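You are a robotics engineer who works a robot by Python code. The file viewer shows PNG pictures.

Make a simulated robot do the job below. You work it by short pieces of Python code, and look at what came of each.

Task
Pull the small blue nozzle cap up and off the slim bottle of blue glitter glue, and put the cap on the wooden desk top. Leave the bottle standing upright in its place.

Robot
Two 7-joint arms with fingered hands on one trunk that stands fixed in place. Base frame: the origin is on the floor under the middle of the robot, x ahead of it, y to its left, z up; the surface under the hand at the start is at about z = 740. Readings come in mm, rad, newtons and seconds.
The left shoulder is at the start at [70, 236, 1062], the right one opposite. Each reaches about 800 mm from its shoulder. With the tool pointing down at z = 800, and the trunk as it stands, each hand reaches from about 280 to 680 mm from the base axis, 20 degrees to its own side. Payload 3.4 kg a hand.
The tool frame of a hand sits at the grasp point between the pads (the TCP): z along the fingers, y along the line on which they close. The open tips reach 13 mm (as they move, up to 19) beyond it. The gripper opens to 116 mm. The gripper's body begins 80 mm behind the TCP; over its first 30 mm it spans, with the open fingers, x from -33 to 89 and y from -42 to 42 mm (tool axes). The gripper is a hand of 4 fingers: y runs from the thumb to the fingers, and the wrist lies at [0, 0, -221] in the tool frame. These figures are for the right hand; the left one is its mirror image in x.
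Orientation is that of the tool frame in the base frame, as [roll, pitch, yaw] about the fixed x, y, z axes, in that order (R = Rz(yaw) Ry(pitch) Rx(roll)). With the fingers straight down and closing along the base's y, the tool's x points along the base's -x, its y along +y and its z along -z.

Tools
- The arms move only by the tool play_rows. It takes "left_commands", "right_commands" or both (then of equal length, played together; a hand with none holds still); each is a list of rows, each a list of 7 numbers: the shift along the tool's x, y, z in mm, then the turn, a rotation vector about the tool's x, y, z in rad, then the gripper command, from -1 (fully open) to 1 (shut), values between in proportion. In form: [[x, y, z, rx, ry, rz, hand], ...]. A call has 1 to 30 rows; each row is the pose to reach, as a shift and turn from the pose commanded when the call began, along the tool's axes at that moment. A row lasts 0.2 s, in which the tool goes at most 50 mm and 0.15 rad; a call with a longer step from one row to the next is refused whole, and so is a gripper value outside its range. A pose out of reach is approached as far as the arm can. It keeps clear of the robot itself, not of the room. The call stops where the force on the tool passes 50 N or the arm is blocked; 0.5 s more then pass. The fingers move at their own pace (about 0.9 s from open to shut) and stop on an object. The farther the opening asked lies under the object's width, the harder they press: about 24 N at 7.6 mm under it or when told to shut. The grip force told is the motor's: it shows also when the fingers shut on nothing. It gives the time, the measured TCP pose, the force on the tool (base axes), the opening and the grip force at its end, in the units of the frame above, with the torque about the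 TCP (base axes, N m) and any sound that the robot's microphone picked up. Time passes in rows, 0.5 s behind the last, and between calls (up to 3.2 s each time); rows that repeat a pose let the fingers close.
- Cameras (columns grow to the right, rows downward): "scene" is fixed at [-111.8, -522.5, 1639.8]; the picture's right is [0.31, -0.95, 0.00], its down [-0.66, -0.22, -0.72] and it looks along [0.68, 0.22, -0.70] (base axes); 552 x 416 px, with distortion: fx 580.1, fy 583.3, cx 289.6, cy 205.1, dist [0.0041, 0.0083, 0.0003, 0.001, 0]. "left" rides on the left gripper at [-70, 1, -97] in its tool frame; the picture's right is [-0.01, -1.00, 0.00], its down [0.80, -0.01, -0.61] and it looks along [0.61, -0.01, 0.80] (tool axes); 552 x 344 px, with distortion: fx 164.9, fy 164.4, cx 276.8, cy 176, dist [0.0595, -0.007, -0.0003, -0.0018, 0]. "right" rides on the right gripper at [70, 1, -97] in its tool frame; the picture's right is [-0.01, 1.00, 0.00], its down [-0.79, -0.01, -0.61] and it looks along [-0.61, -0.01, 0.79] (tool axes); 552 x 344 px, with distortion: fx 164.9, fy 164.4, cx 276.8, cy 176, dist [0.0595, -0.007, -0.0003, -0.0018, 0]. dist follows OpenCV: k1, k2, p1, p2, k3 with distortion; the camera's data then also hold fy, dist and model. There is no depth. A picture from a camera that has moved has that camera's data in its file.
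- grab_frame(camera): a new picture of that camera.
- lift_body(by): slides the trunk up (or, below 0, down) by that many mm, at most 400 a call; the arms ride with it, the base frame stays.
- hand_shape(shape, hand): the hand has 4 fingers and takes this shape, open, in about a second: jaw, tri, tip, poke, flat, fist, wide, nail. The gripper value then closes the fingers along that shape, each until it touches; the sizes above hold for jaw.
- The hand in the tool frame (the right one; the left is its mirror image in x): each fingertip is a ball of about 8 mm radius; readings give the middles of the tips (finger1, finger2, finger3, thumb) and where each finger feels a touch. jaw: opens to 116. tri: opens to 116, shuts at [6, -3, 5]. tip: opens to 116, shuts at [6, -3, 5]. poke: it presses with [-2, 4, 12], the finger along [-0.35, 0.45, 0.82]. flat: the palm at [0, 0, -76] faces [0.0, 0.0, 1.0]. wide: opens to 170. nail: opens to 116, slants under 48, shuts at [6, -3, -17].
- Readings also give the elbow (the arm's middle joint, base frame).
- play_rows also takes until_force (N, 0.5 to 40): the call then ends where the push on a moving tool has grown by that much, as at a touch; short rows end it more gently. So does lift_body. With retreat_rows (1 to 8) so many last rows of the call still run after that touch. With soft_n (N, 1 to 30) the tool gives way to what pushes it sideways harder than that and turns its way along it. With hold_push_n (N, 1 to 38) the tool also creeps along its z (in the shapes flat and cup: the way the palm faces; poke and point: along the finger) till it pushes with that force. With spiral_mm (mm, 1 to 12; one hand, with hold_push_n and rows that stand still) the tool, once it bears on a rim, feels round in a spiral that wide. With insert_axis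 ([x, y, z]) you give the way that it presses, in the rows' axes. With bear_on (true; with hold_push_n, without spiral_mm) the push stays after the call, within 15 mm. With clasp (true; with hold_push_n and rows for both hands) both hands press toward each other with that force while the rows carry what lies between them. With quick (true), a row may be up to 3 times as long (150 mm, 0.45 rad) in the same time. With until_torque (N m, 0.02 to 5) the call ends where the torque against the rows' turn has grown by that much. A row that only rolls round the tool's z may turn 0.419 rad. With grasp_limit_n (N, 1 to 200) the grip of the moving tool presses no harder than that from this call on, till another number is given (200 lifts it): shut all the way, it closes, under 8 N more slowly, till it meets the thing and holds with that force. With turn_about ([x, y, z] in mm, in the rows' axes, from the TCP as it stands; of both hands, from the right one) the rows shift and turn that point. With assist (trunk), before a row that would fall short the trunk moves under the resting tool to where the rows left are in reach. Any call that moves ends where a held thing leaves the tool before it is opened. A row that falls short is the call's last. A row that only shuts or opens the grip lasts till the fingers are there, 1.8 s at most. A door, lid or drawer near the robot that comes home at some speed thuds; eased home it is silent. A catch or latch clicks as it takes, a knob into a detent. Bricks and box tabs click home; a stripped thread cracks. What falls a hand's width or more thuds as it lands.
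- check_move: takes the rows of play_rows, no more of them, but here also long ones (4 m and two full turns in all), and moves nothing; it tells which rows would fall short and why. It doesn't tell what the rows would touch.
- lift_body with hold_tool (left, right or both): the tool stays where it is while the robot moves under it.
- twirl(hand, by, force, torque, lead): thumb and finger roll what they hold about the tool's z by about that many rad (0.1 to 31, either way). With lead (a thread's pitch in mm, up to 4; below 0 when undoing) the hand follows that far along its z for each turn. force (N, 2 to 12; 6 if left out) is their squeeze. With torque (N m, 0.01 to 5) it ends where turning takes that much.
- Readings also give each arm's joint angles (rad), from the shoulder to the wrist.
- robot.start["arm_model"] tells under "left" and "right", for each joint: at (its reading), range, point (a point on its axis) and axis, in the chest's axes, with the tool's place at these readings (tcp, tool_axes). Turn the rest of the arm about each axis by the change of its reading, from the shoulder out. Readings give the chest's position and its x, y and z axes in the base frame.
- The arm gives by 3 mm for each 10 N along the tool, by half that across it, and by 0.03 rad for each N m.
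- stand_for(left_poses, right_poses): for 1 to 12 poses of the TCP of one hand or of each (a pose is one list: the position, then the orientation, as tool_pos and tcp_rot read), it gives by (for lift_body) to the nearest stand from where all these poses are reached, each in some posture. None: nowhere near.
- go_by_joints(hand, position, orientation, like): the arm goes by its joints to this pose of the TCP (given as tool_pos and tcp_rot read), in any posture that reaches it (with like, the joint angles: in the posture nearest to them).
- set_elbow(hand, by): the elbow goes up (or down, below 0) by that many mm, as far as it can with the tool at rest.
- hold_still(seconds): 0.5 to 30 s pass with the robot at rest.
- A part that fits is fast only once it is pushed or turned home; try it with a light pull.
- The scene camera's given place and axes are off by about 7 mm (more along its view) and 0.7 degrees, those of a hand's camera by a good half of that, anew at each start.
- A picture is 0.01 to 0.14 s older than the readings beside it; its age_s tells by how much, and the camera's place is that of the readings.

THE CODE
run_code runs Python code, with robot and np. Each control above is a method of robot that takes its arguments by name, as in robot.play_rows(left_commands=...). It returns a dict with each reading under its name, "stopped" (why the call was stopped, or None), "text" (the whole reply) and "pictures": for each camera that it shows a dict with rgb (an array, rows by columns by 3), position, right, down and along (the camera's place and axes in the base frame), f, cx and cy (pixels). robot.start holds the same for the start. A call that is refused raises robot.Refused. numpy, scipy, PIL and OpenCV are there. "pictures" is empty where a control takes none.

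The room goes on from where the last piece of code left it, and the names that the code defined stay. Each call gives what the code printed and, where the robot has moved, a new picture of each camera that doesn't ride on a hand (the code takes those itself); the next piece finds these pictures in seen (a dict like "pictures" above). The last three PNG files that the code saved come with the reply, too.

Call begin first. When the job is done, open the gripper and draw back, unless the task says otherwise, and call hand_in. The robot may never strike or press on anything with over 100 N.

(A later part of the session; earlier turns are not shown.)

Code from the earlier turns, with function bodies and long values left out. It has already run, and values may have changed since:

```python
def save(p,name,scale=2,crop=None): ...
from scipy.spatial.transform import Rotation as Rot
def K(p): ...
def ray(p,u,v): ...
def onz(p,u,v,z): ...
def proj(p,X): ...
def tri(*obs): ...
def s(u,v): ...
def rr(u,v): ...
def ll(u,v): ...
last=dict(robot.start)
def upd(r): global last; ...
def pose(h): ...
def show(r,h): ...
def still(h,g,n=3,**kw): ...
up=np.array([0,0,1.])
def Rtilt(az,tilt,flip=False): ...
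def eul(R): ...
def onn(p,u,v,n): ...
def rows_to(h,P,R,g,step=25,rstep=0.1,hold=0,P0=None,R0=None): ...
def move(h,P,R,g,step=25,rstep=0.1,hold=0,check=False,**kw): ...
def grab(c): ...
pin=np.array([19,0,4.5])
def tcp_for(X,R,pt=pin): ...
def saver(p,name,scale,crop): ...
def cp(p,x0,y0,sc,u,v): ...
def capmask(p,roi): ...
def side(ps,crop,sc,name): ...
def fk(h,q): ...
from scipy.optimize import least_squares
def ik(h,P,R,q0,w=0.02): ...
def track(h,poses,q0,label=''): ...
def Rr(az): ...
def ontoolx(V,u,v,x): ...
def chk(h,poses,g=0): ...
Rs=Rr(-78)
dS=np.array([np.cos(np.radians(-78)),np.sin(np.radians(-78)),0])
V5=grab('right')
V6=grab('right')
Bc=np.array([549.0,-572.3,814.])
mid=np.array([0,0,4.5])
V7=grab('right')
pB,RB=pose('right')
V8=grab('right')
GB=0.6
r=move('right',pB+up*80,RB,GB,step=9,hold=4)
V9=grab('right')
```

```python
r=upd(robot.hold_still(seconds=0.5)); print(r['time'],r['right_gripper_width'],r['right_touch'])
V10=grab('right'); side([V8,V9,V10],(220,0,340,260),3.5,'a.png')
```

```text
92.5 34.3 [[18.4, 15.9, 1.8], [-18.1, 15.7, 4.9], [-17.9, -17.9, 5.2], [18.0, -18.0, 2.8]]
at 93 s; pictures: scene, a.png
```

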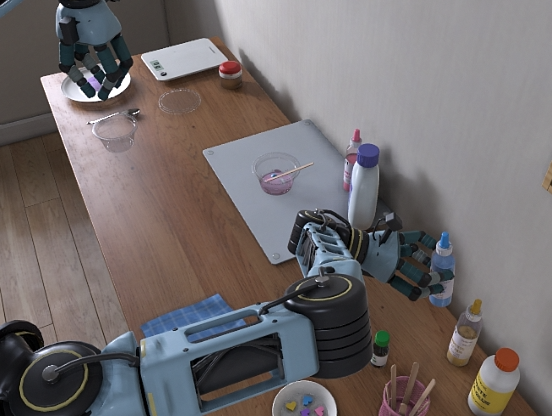

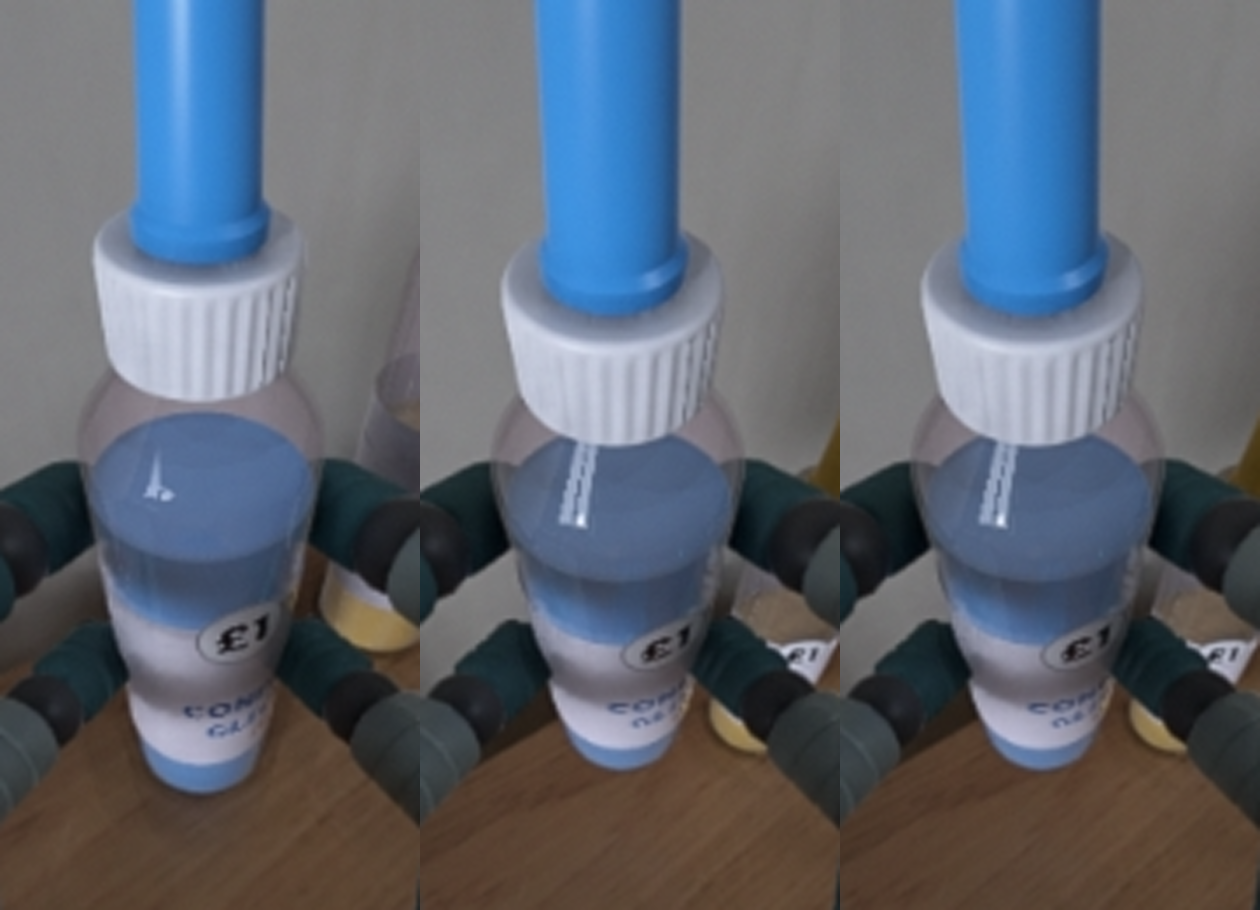

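```python
def cam_in_tool(V,p,Rm):
    d=dict(V); d['position']=Rm.T@(np.array(V['position'])-p)
    for k in ('right','down','along'): d[k]=Rm.T@np.array(V[k])
    return d
CT=cam_in_tool(V10,*pose('right'))
def q(u,v): return (220+(u+.5)/3.5-.5,(v+.5)/3.5-.5)
# features on the front line: cap base edge, collar bottom edge, sticker centre, base edge
f8=[(200,265),(203,402),(236,638),(203,795)]; f10=[(195,317),(195,447),(240,650),(198,770)]
rad=[7.7,12,18.5,17.5]
c8=RB.T@(np.array([548.6,-572.4,0])-np.array([pB[0],pB[1],0])); a8=RB.T@up; fr=RB.T@(-dS)
pts=[]
for (u,v),ra in zip(f8,rad):
    o,d=ray(CT,*q(u,v)); tt=(ra-(o-c8)@fr)/(d@fr); X=o+tt*d; X[1]=0; pts.append(X); print('height',(X-c8)@a8+pB[2])
pts=np.array(pts)
def fit(fs):
    def f(x):
        Y=(pts-c8)@Rot.from_rotvec([0,x[0],0]).as_matrix().T+c8+np.array([x[1],0,x[2]])
        return np.r_[proj(CT,Y)[:,1]-[q(*a)[1] for a in fs],0.1*x[1:]]
    s_=least_squares(f,[0,0,0]);return s_.x,s_.fun
x,res=fit(f10);print(np.degrees(x[0]),x[1:],res)
ax_t=Rot.from_rotvec([0,x[0],0]).as_matrix()@a8; c_t=c8+np.array([x[1],0,x[2]])
print('axis tool',ax_t,'world',pose('right')[1]@ax_t,'centre tool',c_t,c8)
```

```text
height 880.2924469665271
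height 865.8530047325796
height 820.9075121129866
height 736.5740867294702
6.62572132409205 [-0.759 -0.141] [ 0.07  -0.156  0.141 -0.062 -0.076 -0.014]
axis tool [ 0.928  0.001 -0.373] world [-0.024  0.115  0.993] centre tool [ 0.565 -1.505  4.696] [ 1.323 -1.505  4.837]
at 93 s; pictures: none, as the robot has not moved
```

```python
def upright_R(Rm,ax_t):
    a=Rm@ax_t; v=np.cross(a,up); return Rot.from_rotvec(v/np.linalg.norm(v)*np.arcsin(np.linalg.norm(v))).as_matrix()@Rm
p,Rm=pose('right'); RU=upright_R(Rm,ax_t)
home=np.array([547.5,-573.8,0])
hc=pB[2]  # height of point c_t when the bottle stands
r=move('right',tcp_for(home+up*(hc+50),RU,c_t),RU,GB,step=6,rstep=0.02)
r=move('right',tcp_for(home+up*(hc+8),RU,c_t),RU,GB,step=6,hold=2)
V11=grab('right')
r=move('right',tcp_for(home+up*(hc-3),RU,c_t),RU,GB,step=1,until_force=2.5)
r=upd(robot.hold_still(seconds=0.5)); print(r['right_mean force'],r['right_wrist_torque'])
p,Rm=pose('right');print(p+Rm@c_t,hc)
V12=grab('right'); side([V10,V11,V12],(220,0,340,260),3.5,'a.png')
```

```text
right stop None pos [ 544.8 -569.3  868.7] err [-0.288  0.34   2.07 ] rerr [-0.001 -0.    -0.   ] F [-0.1, 0.1, -1.2] None w 34.3 gf 15.1 elbow [242.2, -453.6, 1093.8]
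   right_touch [[17.8, 16.1, 1.9], [-17.8, 16.0, 4.6], [-18.9, -18.8, 4.2], [17.4, -18.0, 1.7]]
right stop None pos [ 544.6 -569.4  823.6] err [-0.488  0.24  -1.03 ] rerr [-0.001 -0.     0.001] F [0.3, 0.2, -0.1] [0.41, -0.3, -1.46] w 34.3 gf 15.1 elbow [254.4, -436.2, 1076.6]
   right_touch [[18.5, 16.2, 2.3], [-18.4, 16.1, 4.4], [-18.2, -18.2, 4.8], [17.7, -17.8, 2.2]]
right stop stopped in row 10 (right hand): the force on the tool changed by as much as was asked; the commanded pose now lies on the row's line, as far along as the tool got pos [ 545.3 -570.2  815.8] err [ 0.212 -0.56   2.17 ] rerr [ 0.001 -0.001 -0.   ] F [0.7, 0.6, 2.0] None w 34.3 gf 15.4 elbow [257.0, -437.0, 1070.4]
   right_touch [[18.6, 14.9, 1.3], [-17.8, 16.5, 4.4], [-18.5, -18.1, 4.8], [18.2, -17.0, 1.7]]
[0.55, -0.42, 1.02] [0.01, 0.01, -0.01]
[ 547.717 -574.357  814.571] 815.4
at 99 s; pictures: scene, a.png
```

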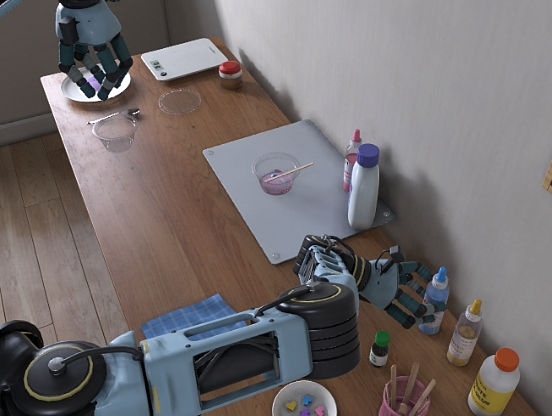

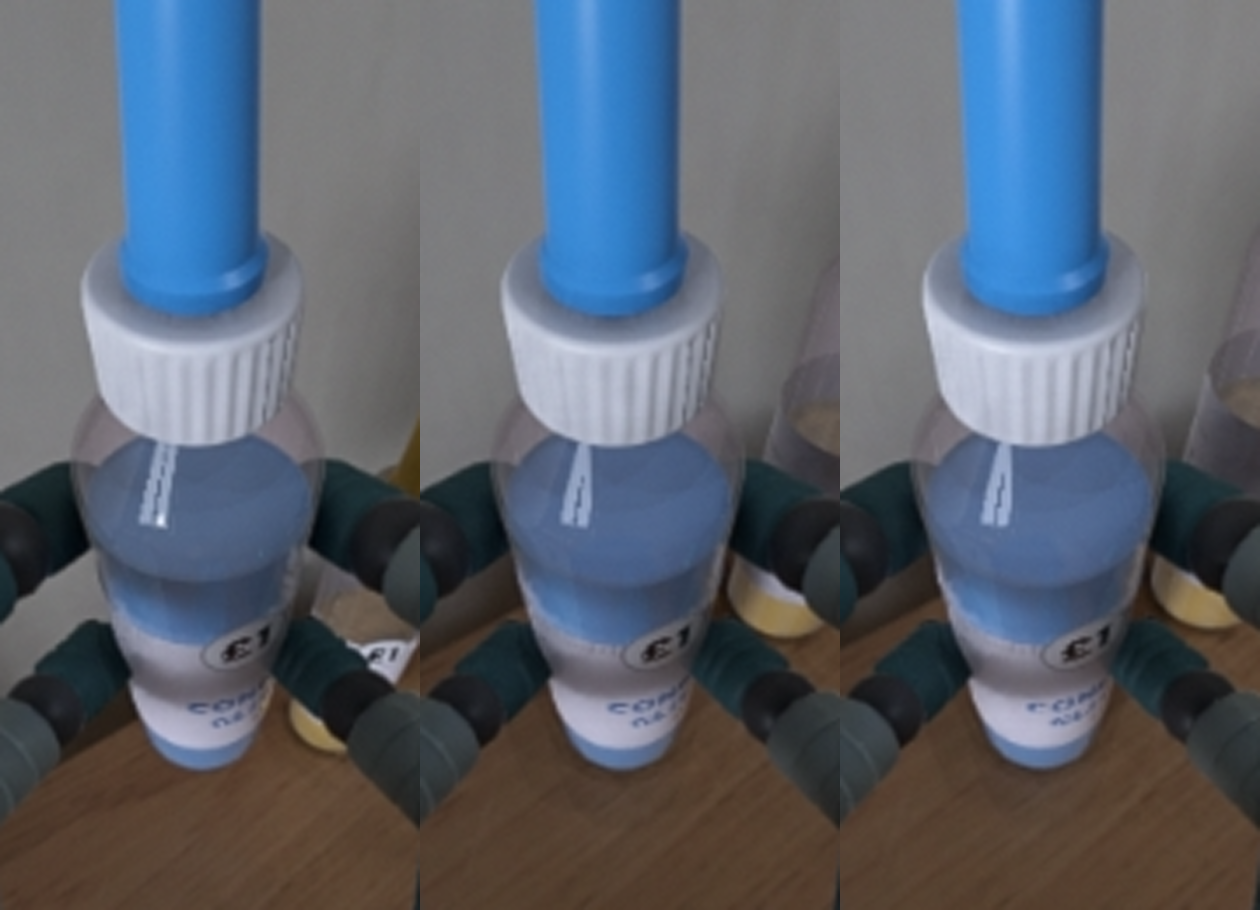

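```python
r=upd(robot.play_rows(right_commands=[[0,0,0,0,0,0,g] for g in (0.42,0.38,0.33,0.27,0.2,0.1,0.0,0.0)])); print(r['right_gripper_width'],r['right_ft_force'])
V13=grab('right')
RL=Rtilt(-78,86,True)
Bc=np.array([547.5,-573.8,819.])
move('right',tcp_for(Bc,RL,mid),RL,0.0,check=True)
r=move('right',tcp_for(Bc,RL,mid),RL,0.0,step=3,rstep=0.025,hold=2,until_force=3); print(r['right_joint angles'])
V14=grab('right'); side([V12,V13,V14],(220,0,340,260),3.5,'a.png')
save(grab('scene'),'b.png',4,(260,200,510,400))
print(onz(V14,278,217,740))
```

```text
57.0 [0.5, -0.2, -0.1]
every row is in reach
right fingertips at the last pose, as now bent (base frame): [[512.0, -582.0, 839.0], [511.0, -581.0, 801.0], [583.0, -565.0, 801.0], [584.0, -567.0, 839.0]]
right stop None pos [ 546.9 -570.   820.4] err [ 0.333 -0.591  1.086] rerr [ 0.006 -0.004  0.002] F [0.1, 0.1, 0.3] [0.11, -0.26, -0.06] w 57.0 gf 0.0 elbow [277.1, -405.3, 1045.4]
[1.319, 0.749, -2.149, 1.119, 0.33, -1.625, -2.372]
[ 550.988 -586.55   740.   ]
at 105 s; pictures: scene, a.png, b.png
```

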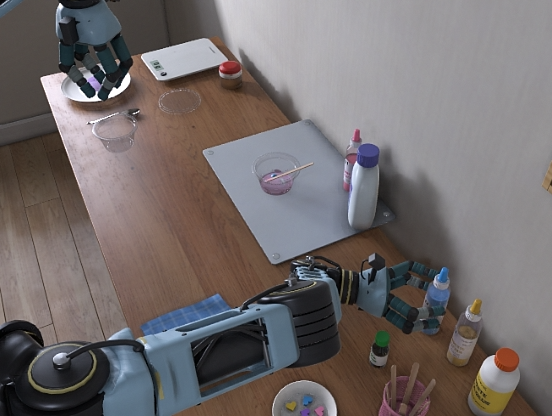

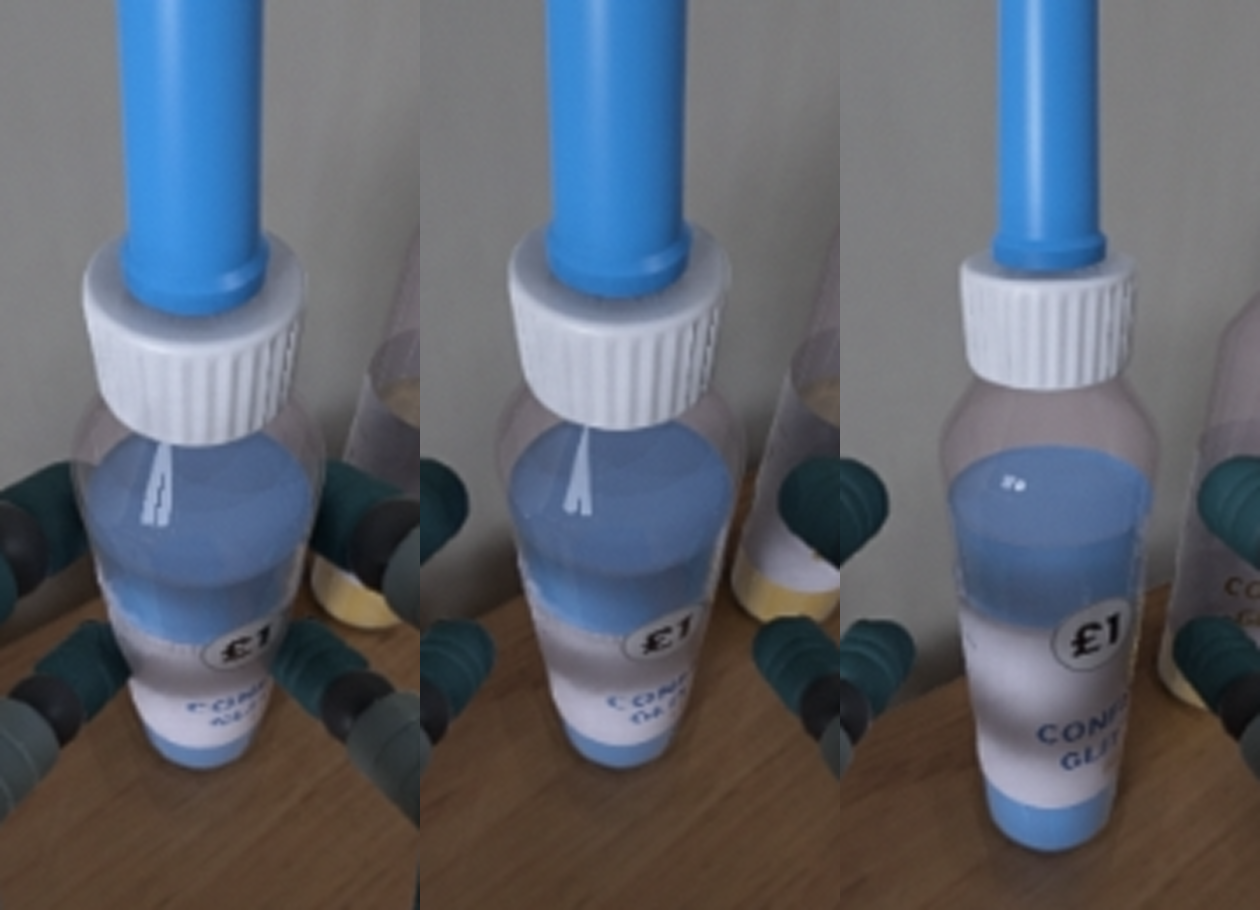

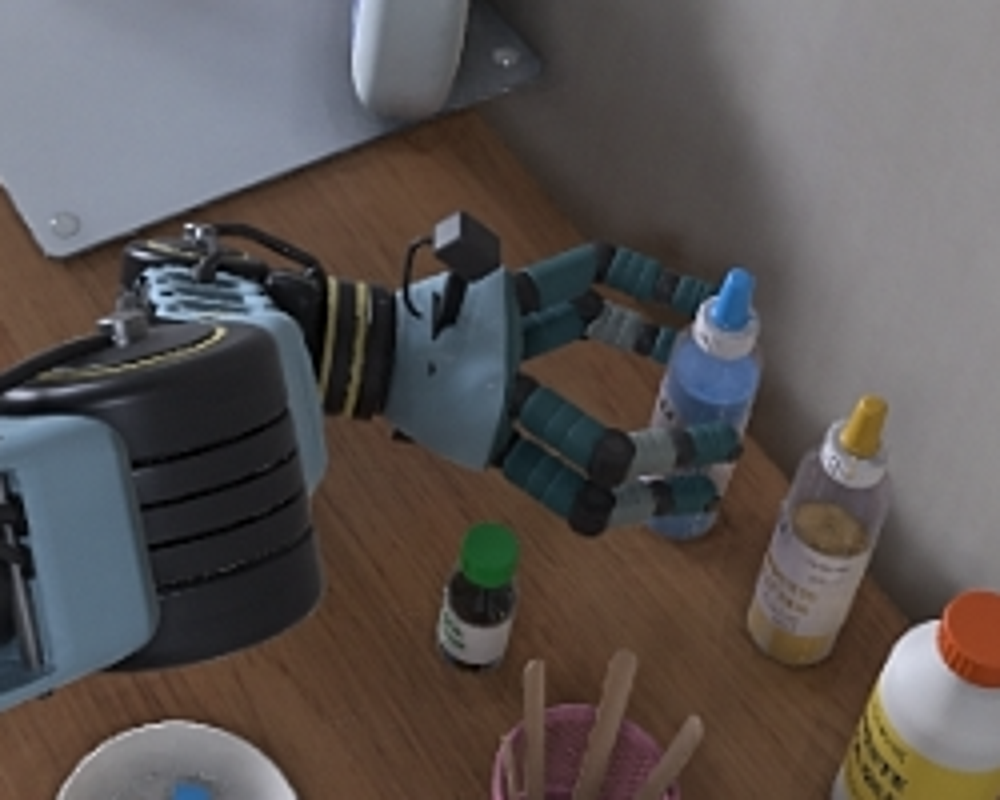

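```python
def report(fs,Rm):
    x,res=fit(fs); a=Rot.from_rotvec([0,x[0],0]).as_matrix()@a8; c=c8+np.array([x[1],0,x[2]])
    print('rot',np.degrees(x[0]),'res',res,'axis world',Rm@a,'centre tool',c); return a,c
p,Rm=pose('right')
a,c=report([(210,270),(210,389),(252,635),(212,853)],Rm)
ctr=c+a*(-c[0]/a[0]); print('axis at x=0:',ctr)
dz=np.clip(ctr[2]-4.0,-3,3)
r=move('right',p+Rm@np.array([0,1.3,dz]),Rm,0.0,step=1,hold=2)
V15=grab('right')
r=upd(robot.play_rows(right_commands=[[0,0,0,0,0,0,g] for g in (0.1,0.2,0.26,0.32,0.38,0.45,0.55,0.6,0.6,0.6)],grasp_limit_n=15)); show(r,'right')
pB2,RB2=pose('right'); V16=grab('right')
r=move('right',pB2+up*20,RB2,GB,step=3,hold=4)
V17=grab('right'); side([V15,V16,V17],(220,0,340,260),3.5,'a.png')
```

```text
rot -13.002455886615559 res [ 0.13  -0.325  0.27  -0.082 -0.657  0.283] axis world [ 0.001 -0.035  0.999] centre tool [-5.248 -1.505  7.665]
axis at x=0: [ 0.    -1.5    7.456]
right stop None pos [ 546.2 -572.7  819.1] err [-0.057  0.497 -1.069] rerr [0. 0. 0.] F [0.2, 0.0, 0.0] [-0.07, 0.02, 0.22] w 57.0 gf 0.0 elbow [273.6, -405.6, 1041.7]
stopped None t 109.5
   right_tool_pos [546.3, -572.6, 819.2]
   right_tcp_rot [-3.064, -1.493, -1.437]
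   right_ft_force [0.2, -0.2, 1.8]
   right_mean force [0.05, -0.02, 0.32]
   right_wrist_torque [0.03, 0.0, 0.01]
   right_gripper_width 33.2
   right_finger_force 14.5
   right_shape jaw
   right_fingertips [[19.1, 21.3, 3.6], [-19.3, 24.5, 4.4], [-18.9, -23.5, 3.9], [18.1, -22.7, 4.0]]
   right_touch [[18.0, 17.5, 2.6], [-19.4, 19.2, 2.5], [-19.5, -19.0, 2.5], [18.5, -18.1, 1.7]]
   right_joint angles [1.316, 0.749, -2.149, 1.107, 0.33, -1.614, -2.372]
   right_elbow [273.6, -405.6, 1041.7]
right stop None pos [ 546.3 -572.8  838.9] err [ 0.  -0.2 -0.3] rerr [-0.001 -0.     0.001] F [-0.7, 0.3, -1.5] [-0.11, 0.25, -1.05] w 33.3 gf 14.8 elbow [272.7, -416.2, 1053.6]
   right_touch [[18.1, 16.7, 2.2], [-18.8, 19.7, 2.7], [-18.5, -19.3, 3.3], [17.9, -18.4, 2.3]]
at 112 s; pictures: scene, a.png
```

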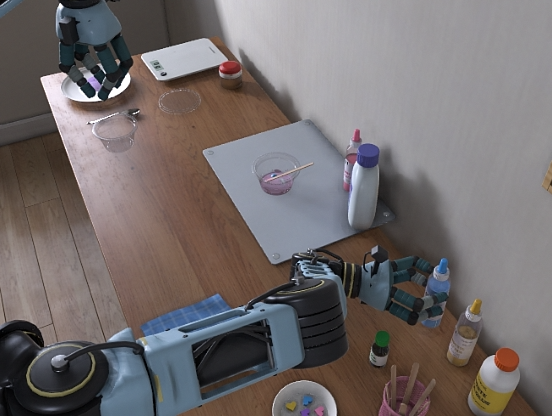

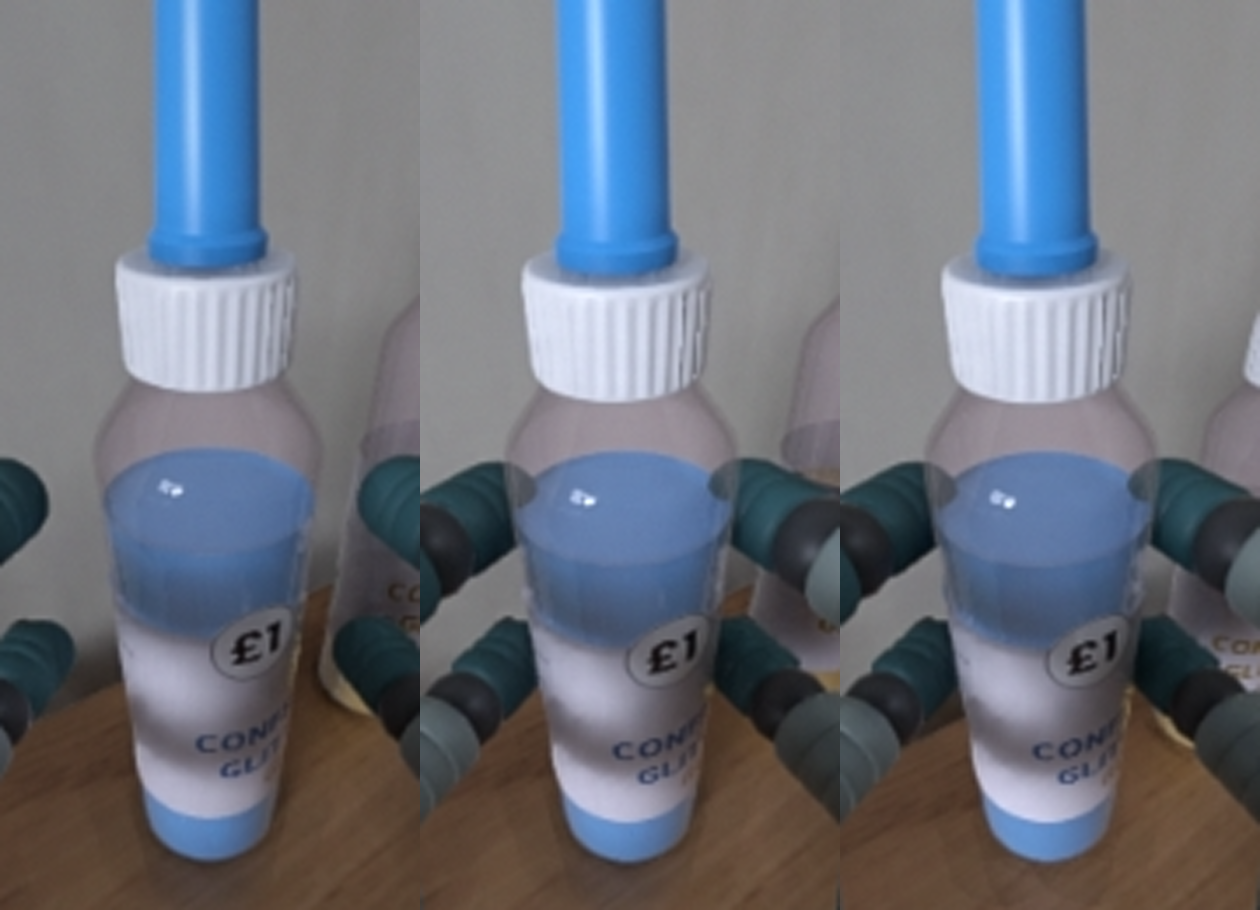

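```python
def RZ(az): return Rot.from_euler('z',np.radians(az+78)).as_matrix()@RB2
carry=[(np.array([pB2[0],pB2[1],890.]),RB2),(np.array([545,-500,890.]),RZ(-66)),(np.array([560,-400,890.]),RZ(-45)),(np.array([570,-280,890.]),RZ(-20)),(np.array([555,-160,885.]),RZ(3)),(np.array([530,-60,875.]),RZ(18))]
chk('right',carry+[(np.array([530,-60,819.]),RZ(18))],GB)
def follow(h,poses,g,step=15,rstep=0.05,hold=0,**kw):
    p,Rm=pose(h); rows=[]; pa,Ra=p,Rm
    for P,R in poses:
        rv=Rot.from_matrix(Ra.T@R).as_rotvec()
        n=max(1,int(np.ceil(max(np.linalg.norm(P-pa)/step,np.linalg.norm(rv)/rstep))))
        for i in range(1,n+1):
            Pi=pa+(P-pa)*i/n; Ri=Ra@Rot.from_rotvec(rv*i/n).as_matrix()
            rows.append([float(a) for a in np.r_[Rm.T@(Pi-p),Rot.from_matrix(Rm.T@Ri).as_rotvec(),g]])
        pa,Ra=P,R
    rows+=[rows[-1]]*hold
    assert len(rows)<=30,len(rows)
    r=upd(robot.play_rows(**{h+'_commands':rows},**kw)); p,Rm=pose(h)
    print(h,'stop',r['stopped'],'pos',p,'err',p-pa,'rerr',Rot.from_matrix(Rm@Ra.T).as_rotvec(),'F',r[h+'_ft_force'],'w',r[h+'_gripper_width'],'gf',r[h+'_finger_force'],'elbow',r[h+'_elbow'],'q',r[h+'_joint angles'])
    return r
r=follow('right',carry[:3],GB,step=13,hold=1)
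V18=grab('right'); side([V17,V18],(220,0,340,260),3.5,'a.png')
```

```text
every row is in reach
right fingertips at the last pose, as now bent (base frame): [[542.0, -79.0, 836.0], [539.0, -82.0, 798.0], [525.0, -36.0, 798.0], [528.0, -36.0, 835.0]]
right stop None pos [ 559.6 -398.6  889.6] err [-0.4  1.4 -0.4] rerr [-0.006  0.005  0.   ] F [-0.2, -0.2, -1.1] w 32.3 gf 15.2 elbow [256.1, -438.6, 1090.5] q [1.541, 0.911, -2.206, 1.874, -0.035, -1.74, -2.498]
at 116 s; pictures: scene, a.png
```

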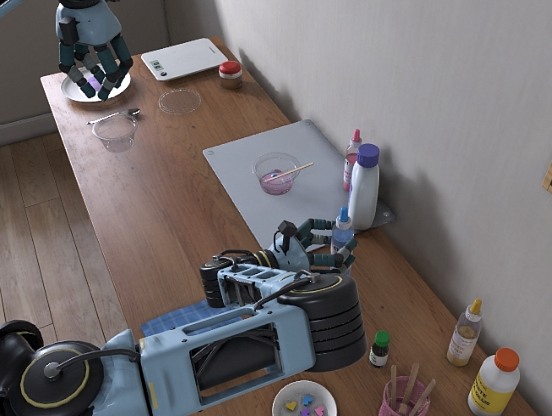

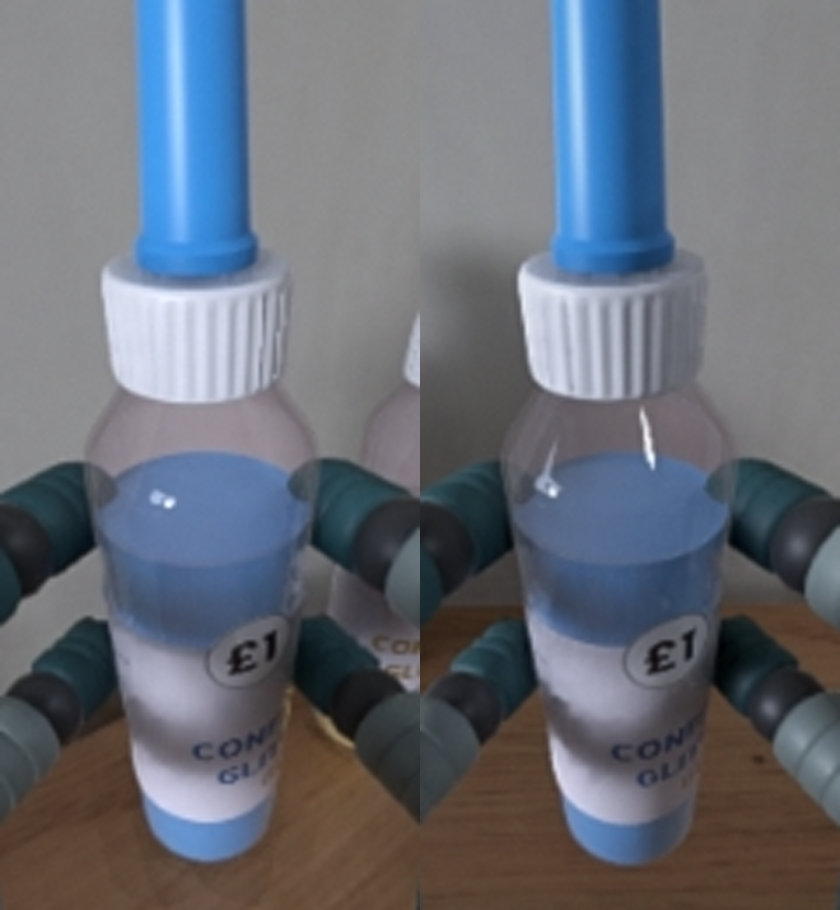

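```python
r=follow('right',carry[3:],GB,step=14,hold=1)
RW=RZ(18)
r=move('right',[530,-60,828],RW,GB,step=7,hold=2); print(r['right_joint angles'])
V19=grab('right'); save(V19,'a.png',2)
r=still('left',0.3,4)
L2=grab('left'); save(L2,'b.png',2)
```

```text
right stop None pos [529.9 -58.9 875.8] err [-0.1  1.1  0.8] rerr [0.004 0.003 0.001] F [1.0, 0.4, 0.1] w 32.3 gf 14.7 elbow [305.1, -374.4, 1075.0] q [1.494, 0.604, -2.264, 2.063, -0.55, -1.311, -2.536]
right stop None pos [531.4 -62.1 829.4] err [ 1.4 -2.1  1.4] rerr [-0.004 -0.     0.002] F [0.0, 0.1, -0.8] [0.25, 0.04, -1.52] w 32.3 gf 15.3 elbow [303.3, -362.6, 1043.8]
   right_touch [[17.7, 16.9, 1.4], [-19.5, 17.6, 2.5], [-19.0, -18.5, 2.5], [17.5, -18.5, 2.5]]
[1.363, 0.56, -2.267, 1.923, -0.649, -1.309, -2.485]
at 125 s; pictures: scene, a.png, b.png
```

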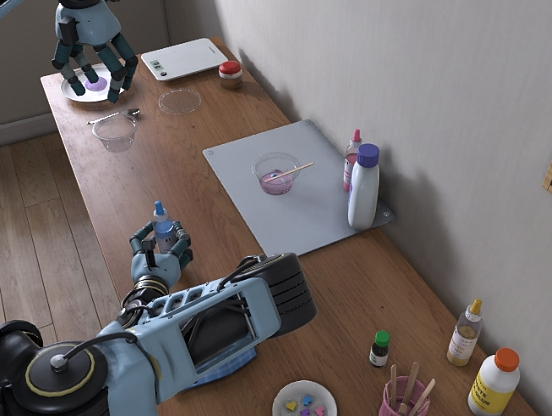

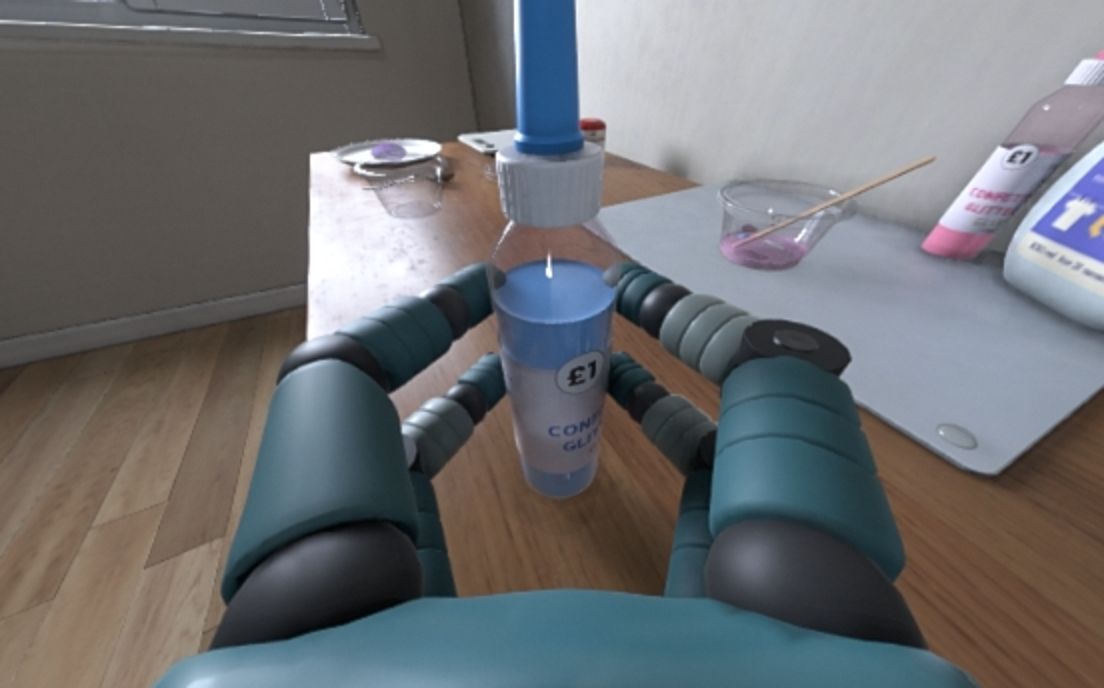

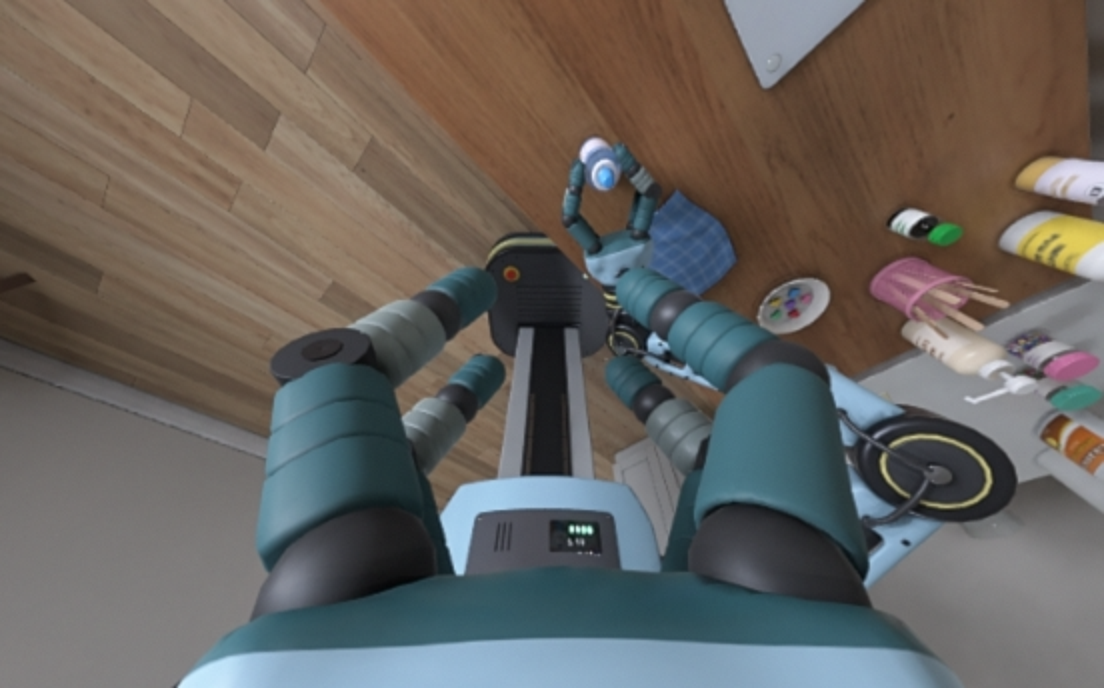

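```python
pR,RR=pose('right')
axw=pR+RR@np.array([0,-1.5,0.5]); capW=np.array([axw[0],axw[1],902+pR[2]-pB2[2]]); print(capW, proj(L2,capW)*2)
Rl=Rtilt(12,12)
chk('left',[(tcp_for(capW+up*70,Rl),Rl),(tcp_for(capW-up*11,Rl),Rl),(tcp_for(capW+up*50,Rl),Rl)],0.3)
r=move('left',tcp_for(capW+up*70,Rl),Rl,0.3,step=15,rstep=0.04,hold=2); print(r['left_joint angles'])
L3=grab('left')
r=move('left',tcp_for(capW+up*20,Rl),Rl,0.3,step=7,hold=2,until_force=4)
L4=grab('left'); save(L3,'a.png',6,(200,70,350,220)); save(L4,'b.png',6,(200,70,350,220))
save(grab('scene'),'c.png',5,(70,100,250,300))
print((proj(L3,capW)-[200,70]+.5)*6,(proj(L4,capW)-[200,70]+.5)*6)
```

```text
[531.305 -60.419 912.2  ] [[608.337 182.301]]
every row is in reach
left fingertips at the last pose, as now bent (base frame): [[560.0, -24.0, 970.0], [524.0, -32.0, 962.0], [535.0, -87.0, 963.0], [572.0, -79.0, 970.0]]
left stop None pos [546.9 -56.1 990.3] err [-1.669  0.65  -0.252] rerr [-0.    -0.001 -0.005] F [-0.2, 0.7, -0.5] [-0.19, -0.22, -0.35] w 40.2 gf 0.0 elbow [332.3, 191.4, 1175.1]
   right_touch [[18.6, 17.1, 1.9], [-19.1, 17.5, 2.6], [-19.6, -18.1, 3.1], [17.7, -17.7, 1.6]]
[1.805, -0.063, -1.587, 1.025, -1.56, 1.606, -0.284]
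left stop None pos [547.3 -58.2 941.1] err [-1.269 -1.45   0.548] rerr [0.002 0.001 0.005] F [0.5, 0.2, 0.5] [0.06, 0.05, 0.42] w 40.2 gf 0.1 elbow [338.3, 193.0, 1151.7]
   right_touch [[17.9, 16.5, 2.3], [-19.1, 17.8, 2.6], [-18.4, -18.4, 2.7], [17.6, -18.3, 2.3]]
[[469.8   524.363]] [[461.221 628.892]]
at 132 s; pictures: scene, a.png, b.png, c.png
```

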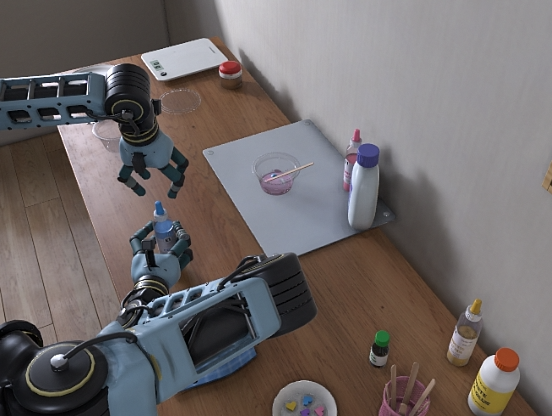

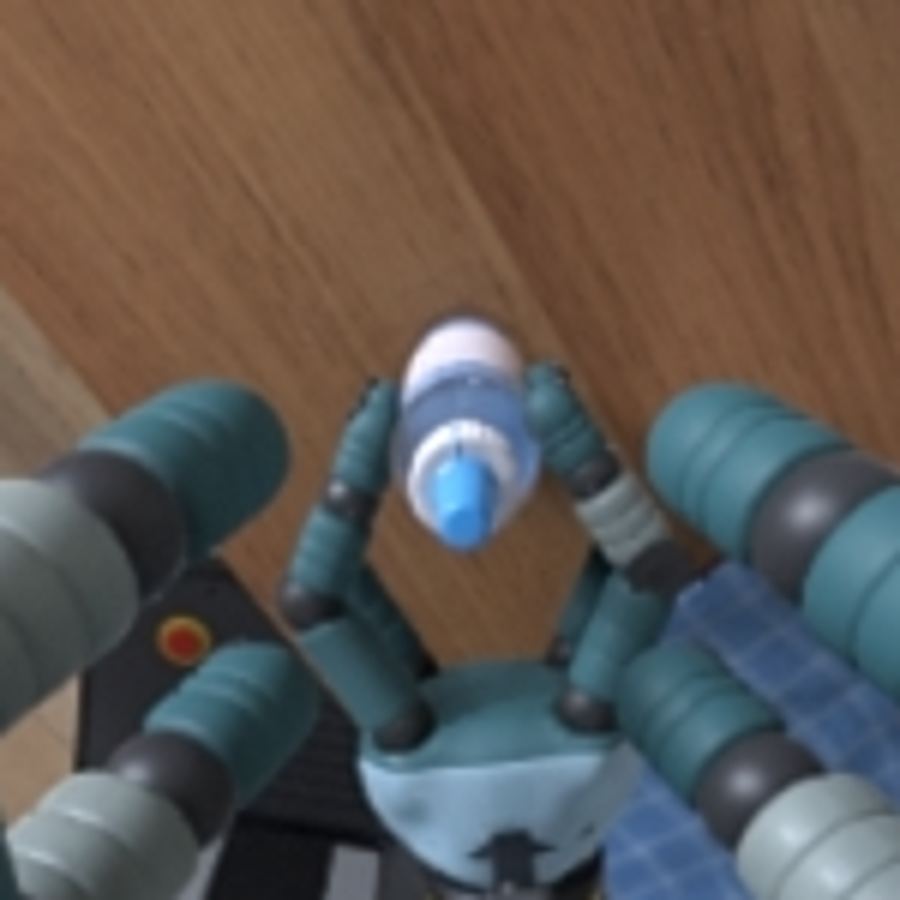

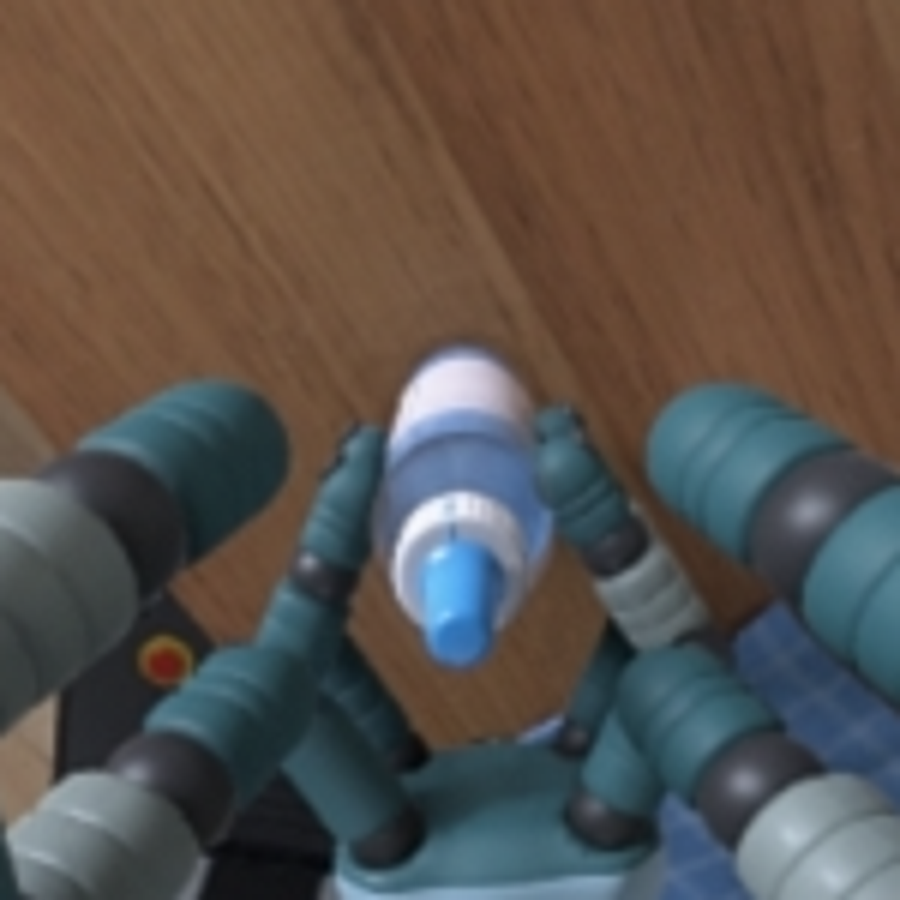

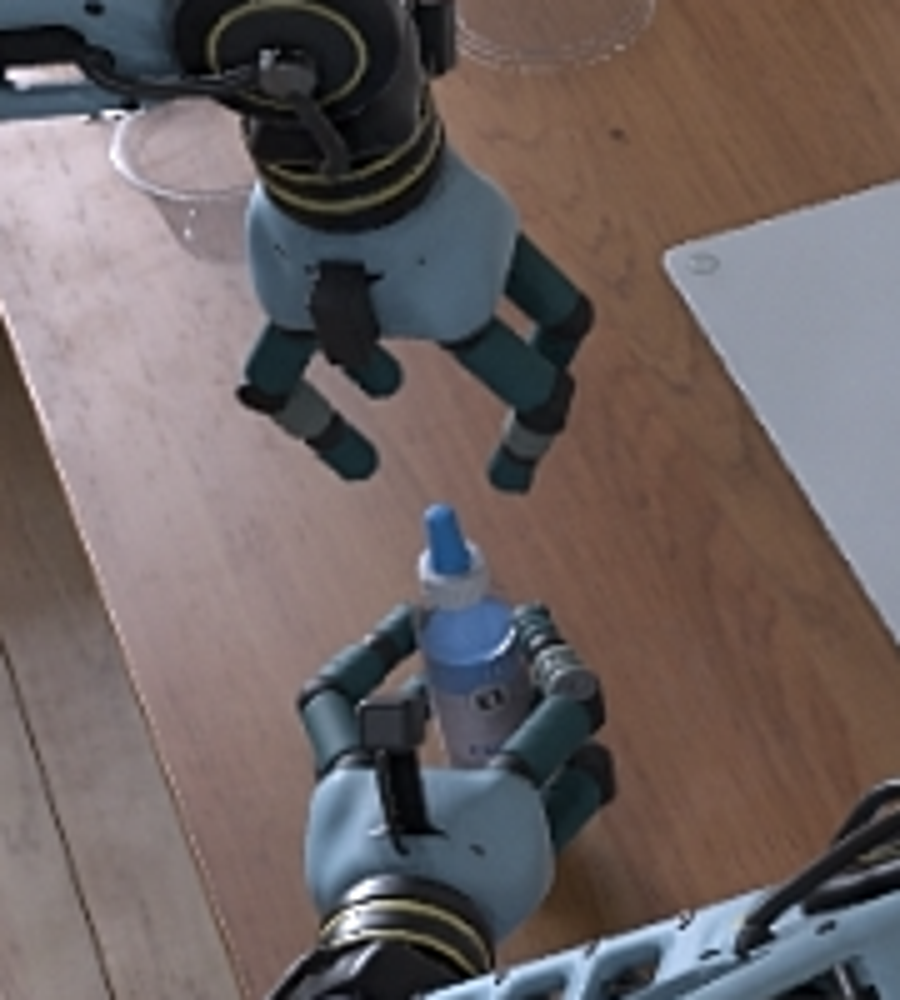

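```python
p,Rm=pose('left'); w=last['left_gripper_width']/2+8
tp=np.array([[-19,w,4.5],[-19,-w,4.5],[19,w,4.5],[19,-w,4.5]])
print((proj(L4,p+tp@Rm.T)-[200,70]+.5)*6, last['left_fingertips'])
print('seen approx: (216,453),(722,455),(258,702),(677,702)')
for V,uv in ((L3,(464,526)),(L4,(457,638))): print(onz(*cp(V,200,70,6,*uv),capW[2]))
print(tri(cp(L4,200,70,6,457,638),cp(L3,200,70,6,464,526),cp(L2,0,0,2,606,181)))
Sx=grab('scene'); print((proj(Sx,capW)-[70,100]+.5)*5,(proj(Sx,p+tp@Rm.T)-[70,100]+.5)*5)
```

```text
[[222.987 446.397]
 [722.206 449.739]
 [262.843 701.352]
 [675.546 703.314]] [[-18.9, 27.4, 5.0], [18.9, 27.5, 5.1], [18.8, -28.3, 4.3], [-19.2, -27.2, 4.5]]
seen approx: (216,453),(722,455),(258,702),(677,702)
[530.649 -59.485 912.2  ]
[529.562 -60.216 912.2  ]
(array([533.793, -58.248, 920.751]), [1.2, 0.7, 1.8])
[[437.107 509.578]] [[378.23  379.754]
 [529.612 390.447]
 [353.023 465.455]
 [507.388 476.692]]
at 132 s; pictures: none, as the robot has not moved
```

```python
CP=np.array([530.3,-60.4,900.5])
r=move('left',tcp_for(CP,Rl),Rl,0.4,step=4,hold=3,until_force=3)
p,Rm=pose('left'); print(p+Rm@pin)
L5=grab('left'); save(L5,'a.png',6,(200,110,350,230))
V20=grab('right'); save(V20,'b.png',3,(120,0,430,170))
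save(grab('scene'),'c.png',7,(100,150,220,270))
```

```text
left stop None pos [549.1 -54.2 909. ] err [1.536 2.531 0.148] rerr [0.002 0.001 0.005] F [0.4, -0.1, 0.1] [0.22, 0.13, -0.3] w 34.0 gf 0.1 elbow [339.4, 192.2, 1135.7]
   right_touch [[17.8, 17.4, 1.6], [-18.7, 17.4, 1.8], [-18.4, -17.7, 2.2], [18.2, -17.2, 2.3]]
[531.846 -57.931 900.656]
at 134 s; pictures: scene, a.png, b.png, c.png
```

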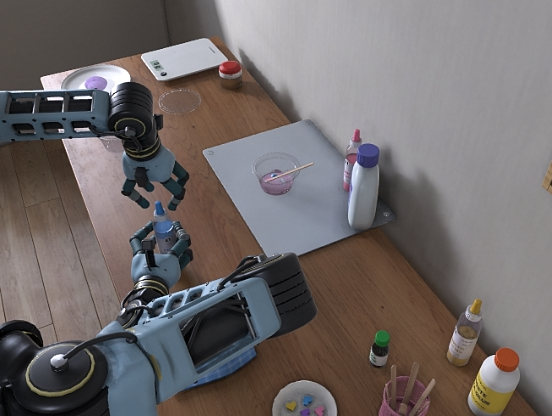

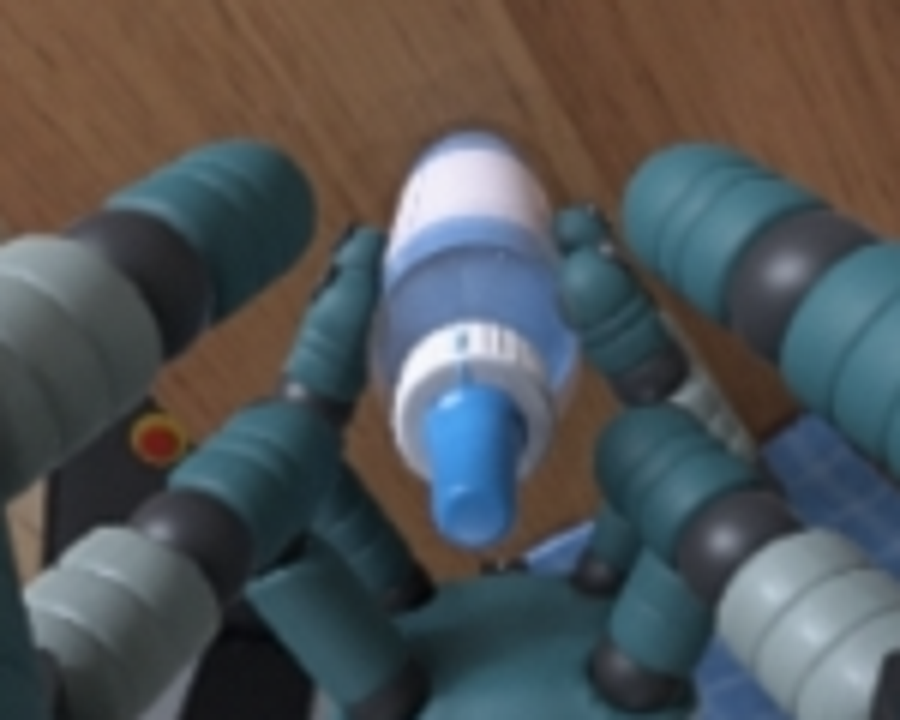

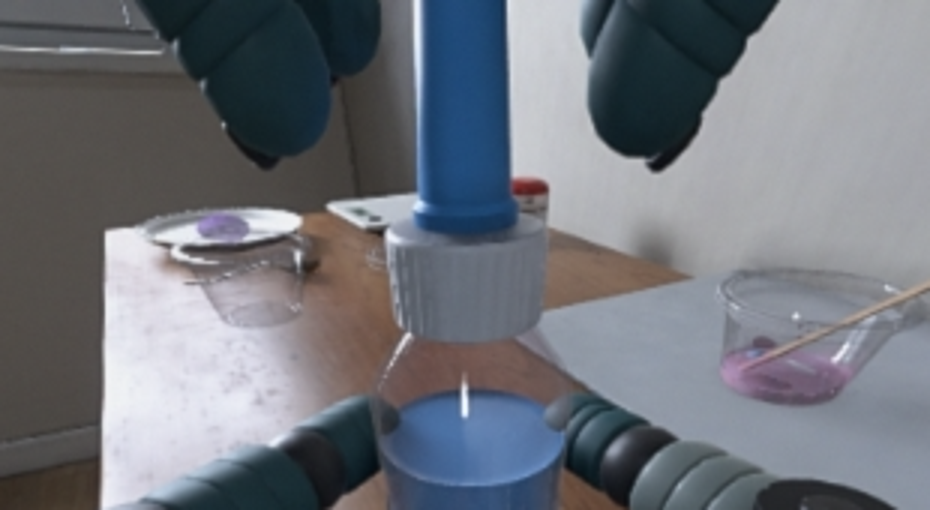

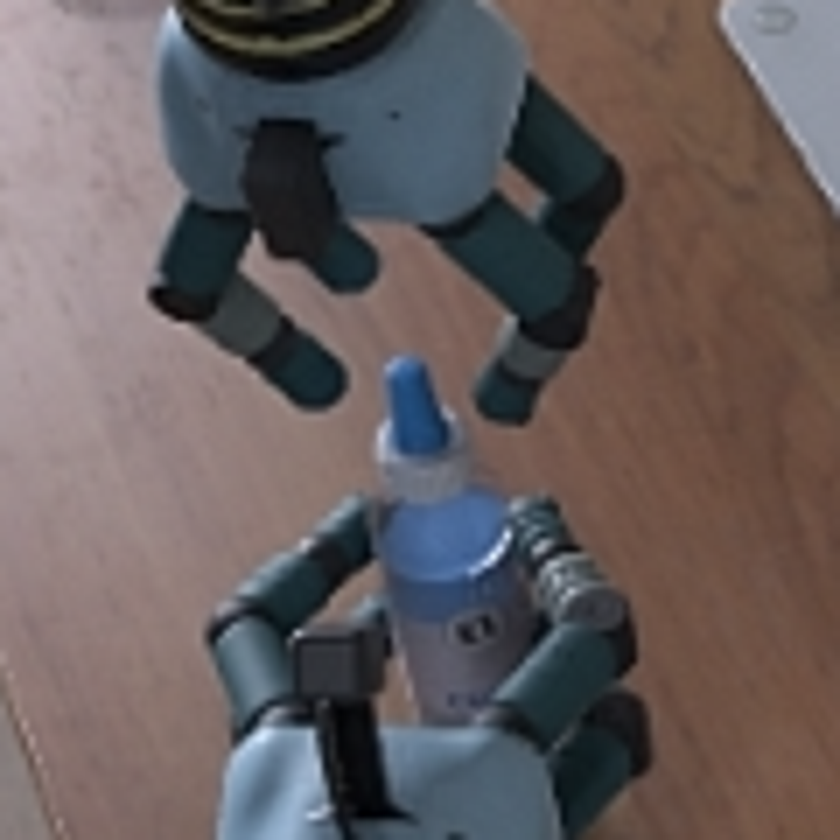

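```python
def rel(h,dw,g,n=2,hold=1,**kw):
    p,Rm=pose(h); d=Rm.T@np.array(dw,float)
    rows=[[float(a) for a in np.r_[d*i/n,0,0,0,g]] for i in range(1,n+1)]; rows+=[rows[-1]]*hold
    r=upd(robot.play_rows(**{h+'_commands':rows},**kw))
    print(h,'stop',r['stopped'],'pos',r[h+'_tool_pos'],'F',r[h+'_ft_force'],r.get(h+'_mean force'),'w',r[h+'_gripper_width'],'gf',r[h+'_finger_force'])
    return r
r=rel('left',[-1.3,-0.7,0],0.4)
r=upd(robot.play_rows(left_commands=[[0,0,0,0,0,0,g] for g in (0.5,0.58,0.65,0.7,0.75,0.8,0.9,1,1,1,1)],grasp_limit_n=18)); print(r['text'])
L6=grab('left'); save(L6,'a.png',6,(200,110,350,230))
V21=grab('right'); save(V21,'b.png',3,(120,0,430,170))
```

```text
left stop None pos [547.4, -54.8, 908.8] F [0.5, -0.3, -0.3] None w 34.0 gf 0.1
time: 147.2
left_tool_pos: [547.7, -54.8, 909.0]
left_tcp_rot: [3.139, 0.209, -2.928]
left_ft_force: [1.7, 0.1, 0.2]
left_mean force: [0.99, -0.52, 0.05]
left_wrist_torque: [-0.03, 0.02, 0.04]
left_gripper_width: 14.3
left_finger_force: 17.8
left_shape: jaw
left_fingertips: [[-18.9, 3.3, 0.4], [19.6, 10.8, 2.4], [18.9, -10.9, 3.1], [-18.6, -7.8, 0.4]]
left_touch: [-, [20.2, 5.7, 2.9], [20.0, -6.4, 3.2], -]
left_joint angles: [1.677, -0.04, -1.672, 1.089, -1.635, 1.477, -0.223]
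left_elbow: [339.5, 200.1, 1135.6]
right_tool_pos: [531.0, -61.9, 829.4]
right_tcp_rot: [-3.138, -1.494, 0.314]
right_ft_force: [-1.7, 0.8, -2.2]
right_mean force: [-0.98, 0.55, -1.18]
right_wrist_torque: [-0.02, -0.1, -0.03]
right_gripper_width: 33.0
right_finger_force: 15.0
right_shape: jaw
right_fingertips: [[19.4, 21.4, 4.3], [-19.1, 22.9, 3.9], [-18.8, -22.9, 3.9], [18.4, -22.6, 4.3]]
right_touch: [[18.9, 17.8, 2.0], [-19.2, 18.0, 2.1], [-18.9, -19.3, 1.8], [19.0, -19.2, 1.9]]
right_joint angles: [1.363, 0.56, -2.267, 1.925, -0.651, -1.312, -2.487]
right_elbow: [303.3, -362.6, 1043.8]
left joints allow a turn about the tool's z of: [2.618, -3.142]
trunk travel left (down, up): [-618.0, 322.0]
chest position: [3.9, -0.7, 1110.3]
chest axes: [[1.0, 0.0, -0.0033], [0.0, 1.0, 0.0008], [0.0033, -0.0008, 1.0]]
at 148 s; pictures: scene, a.png, b.png
```

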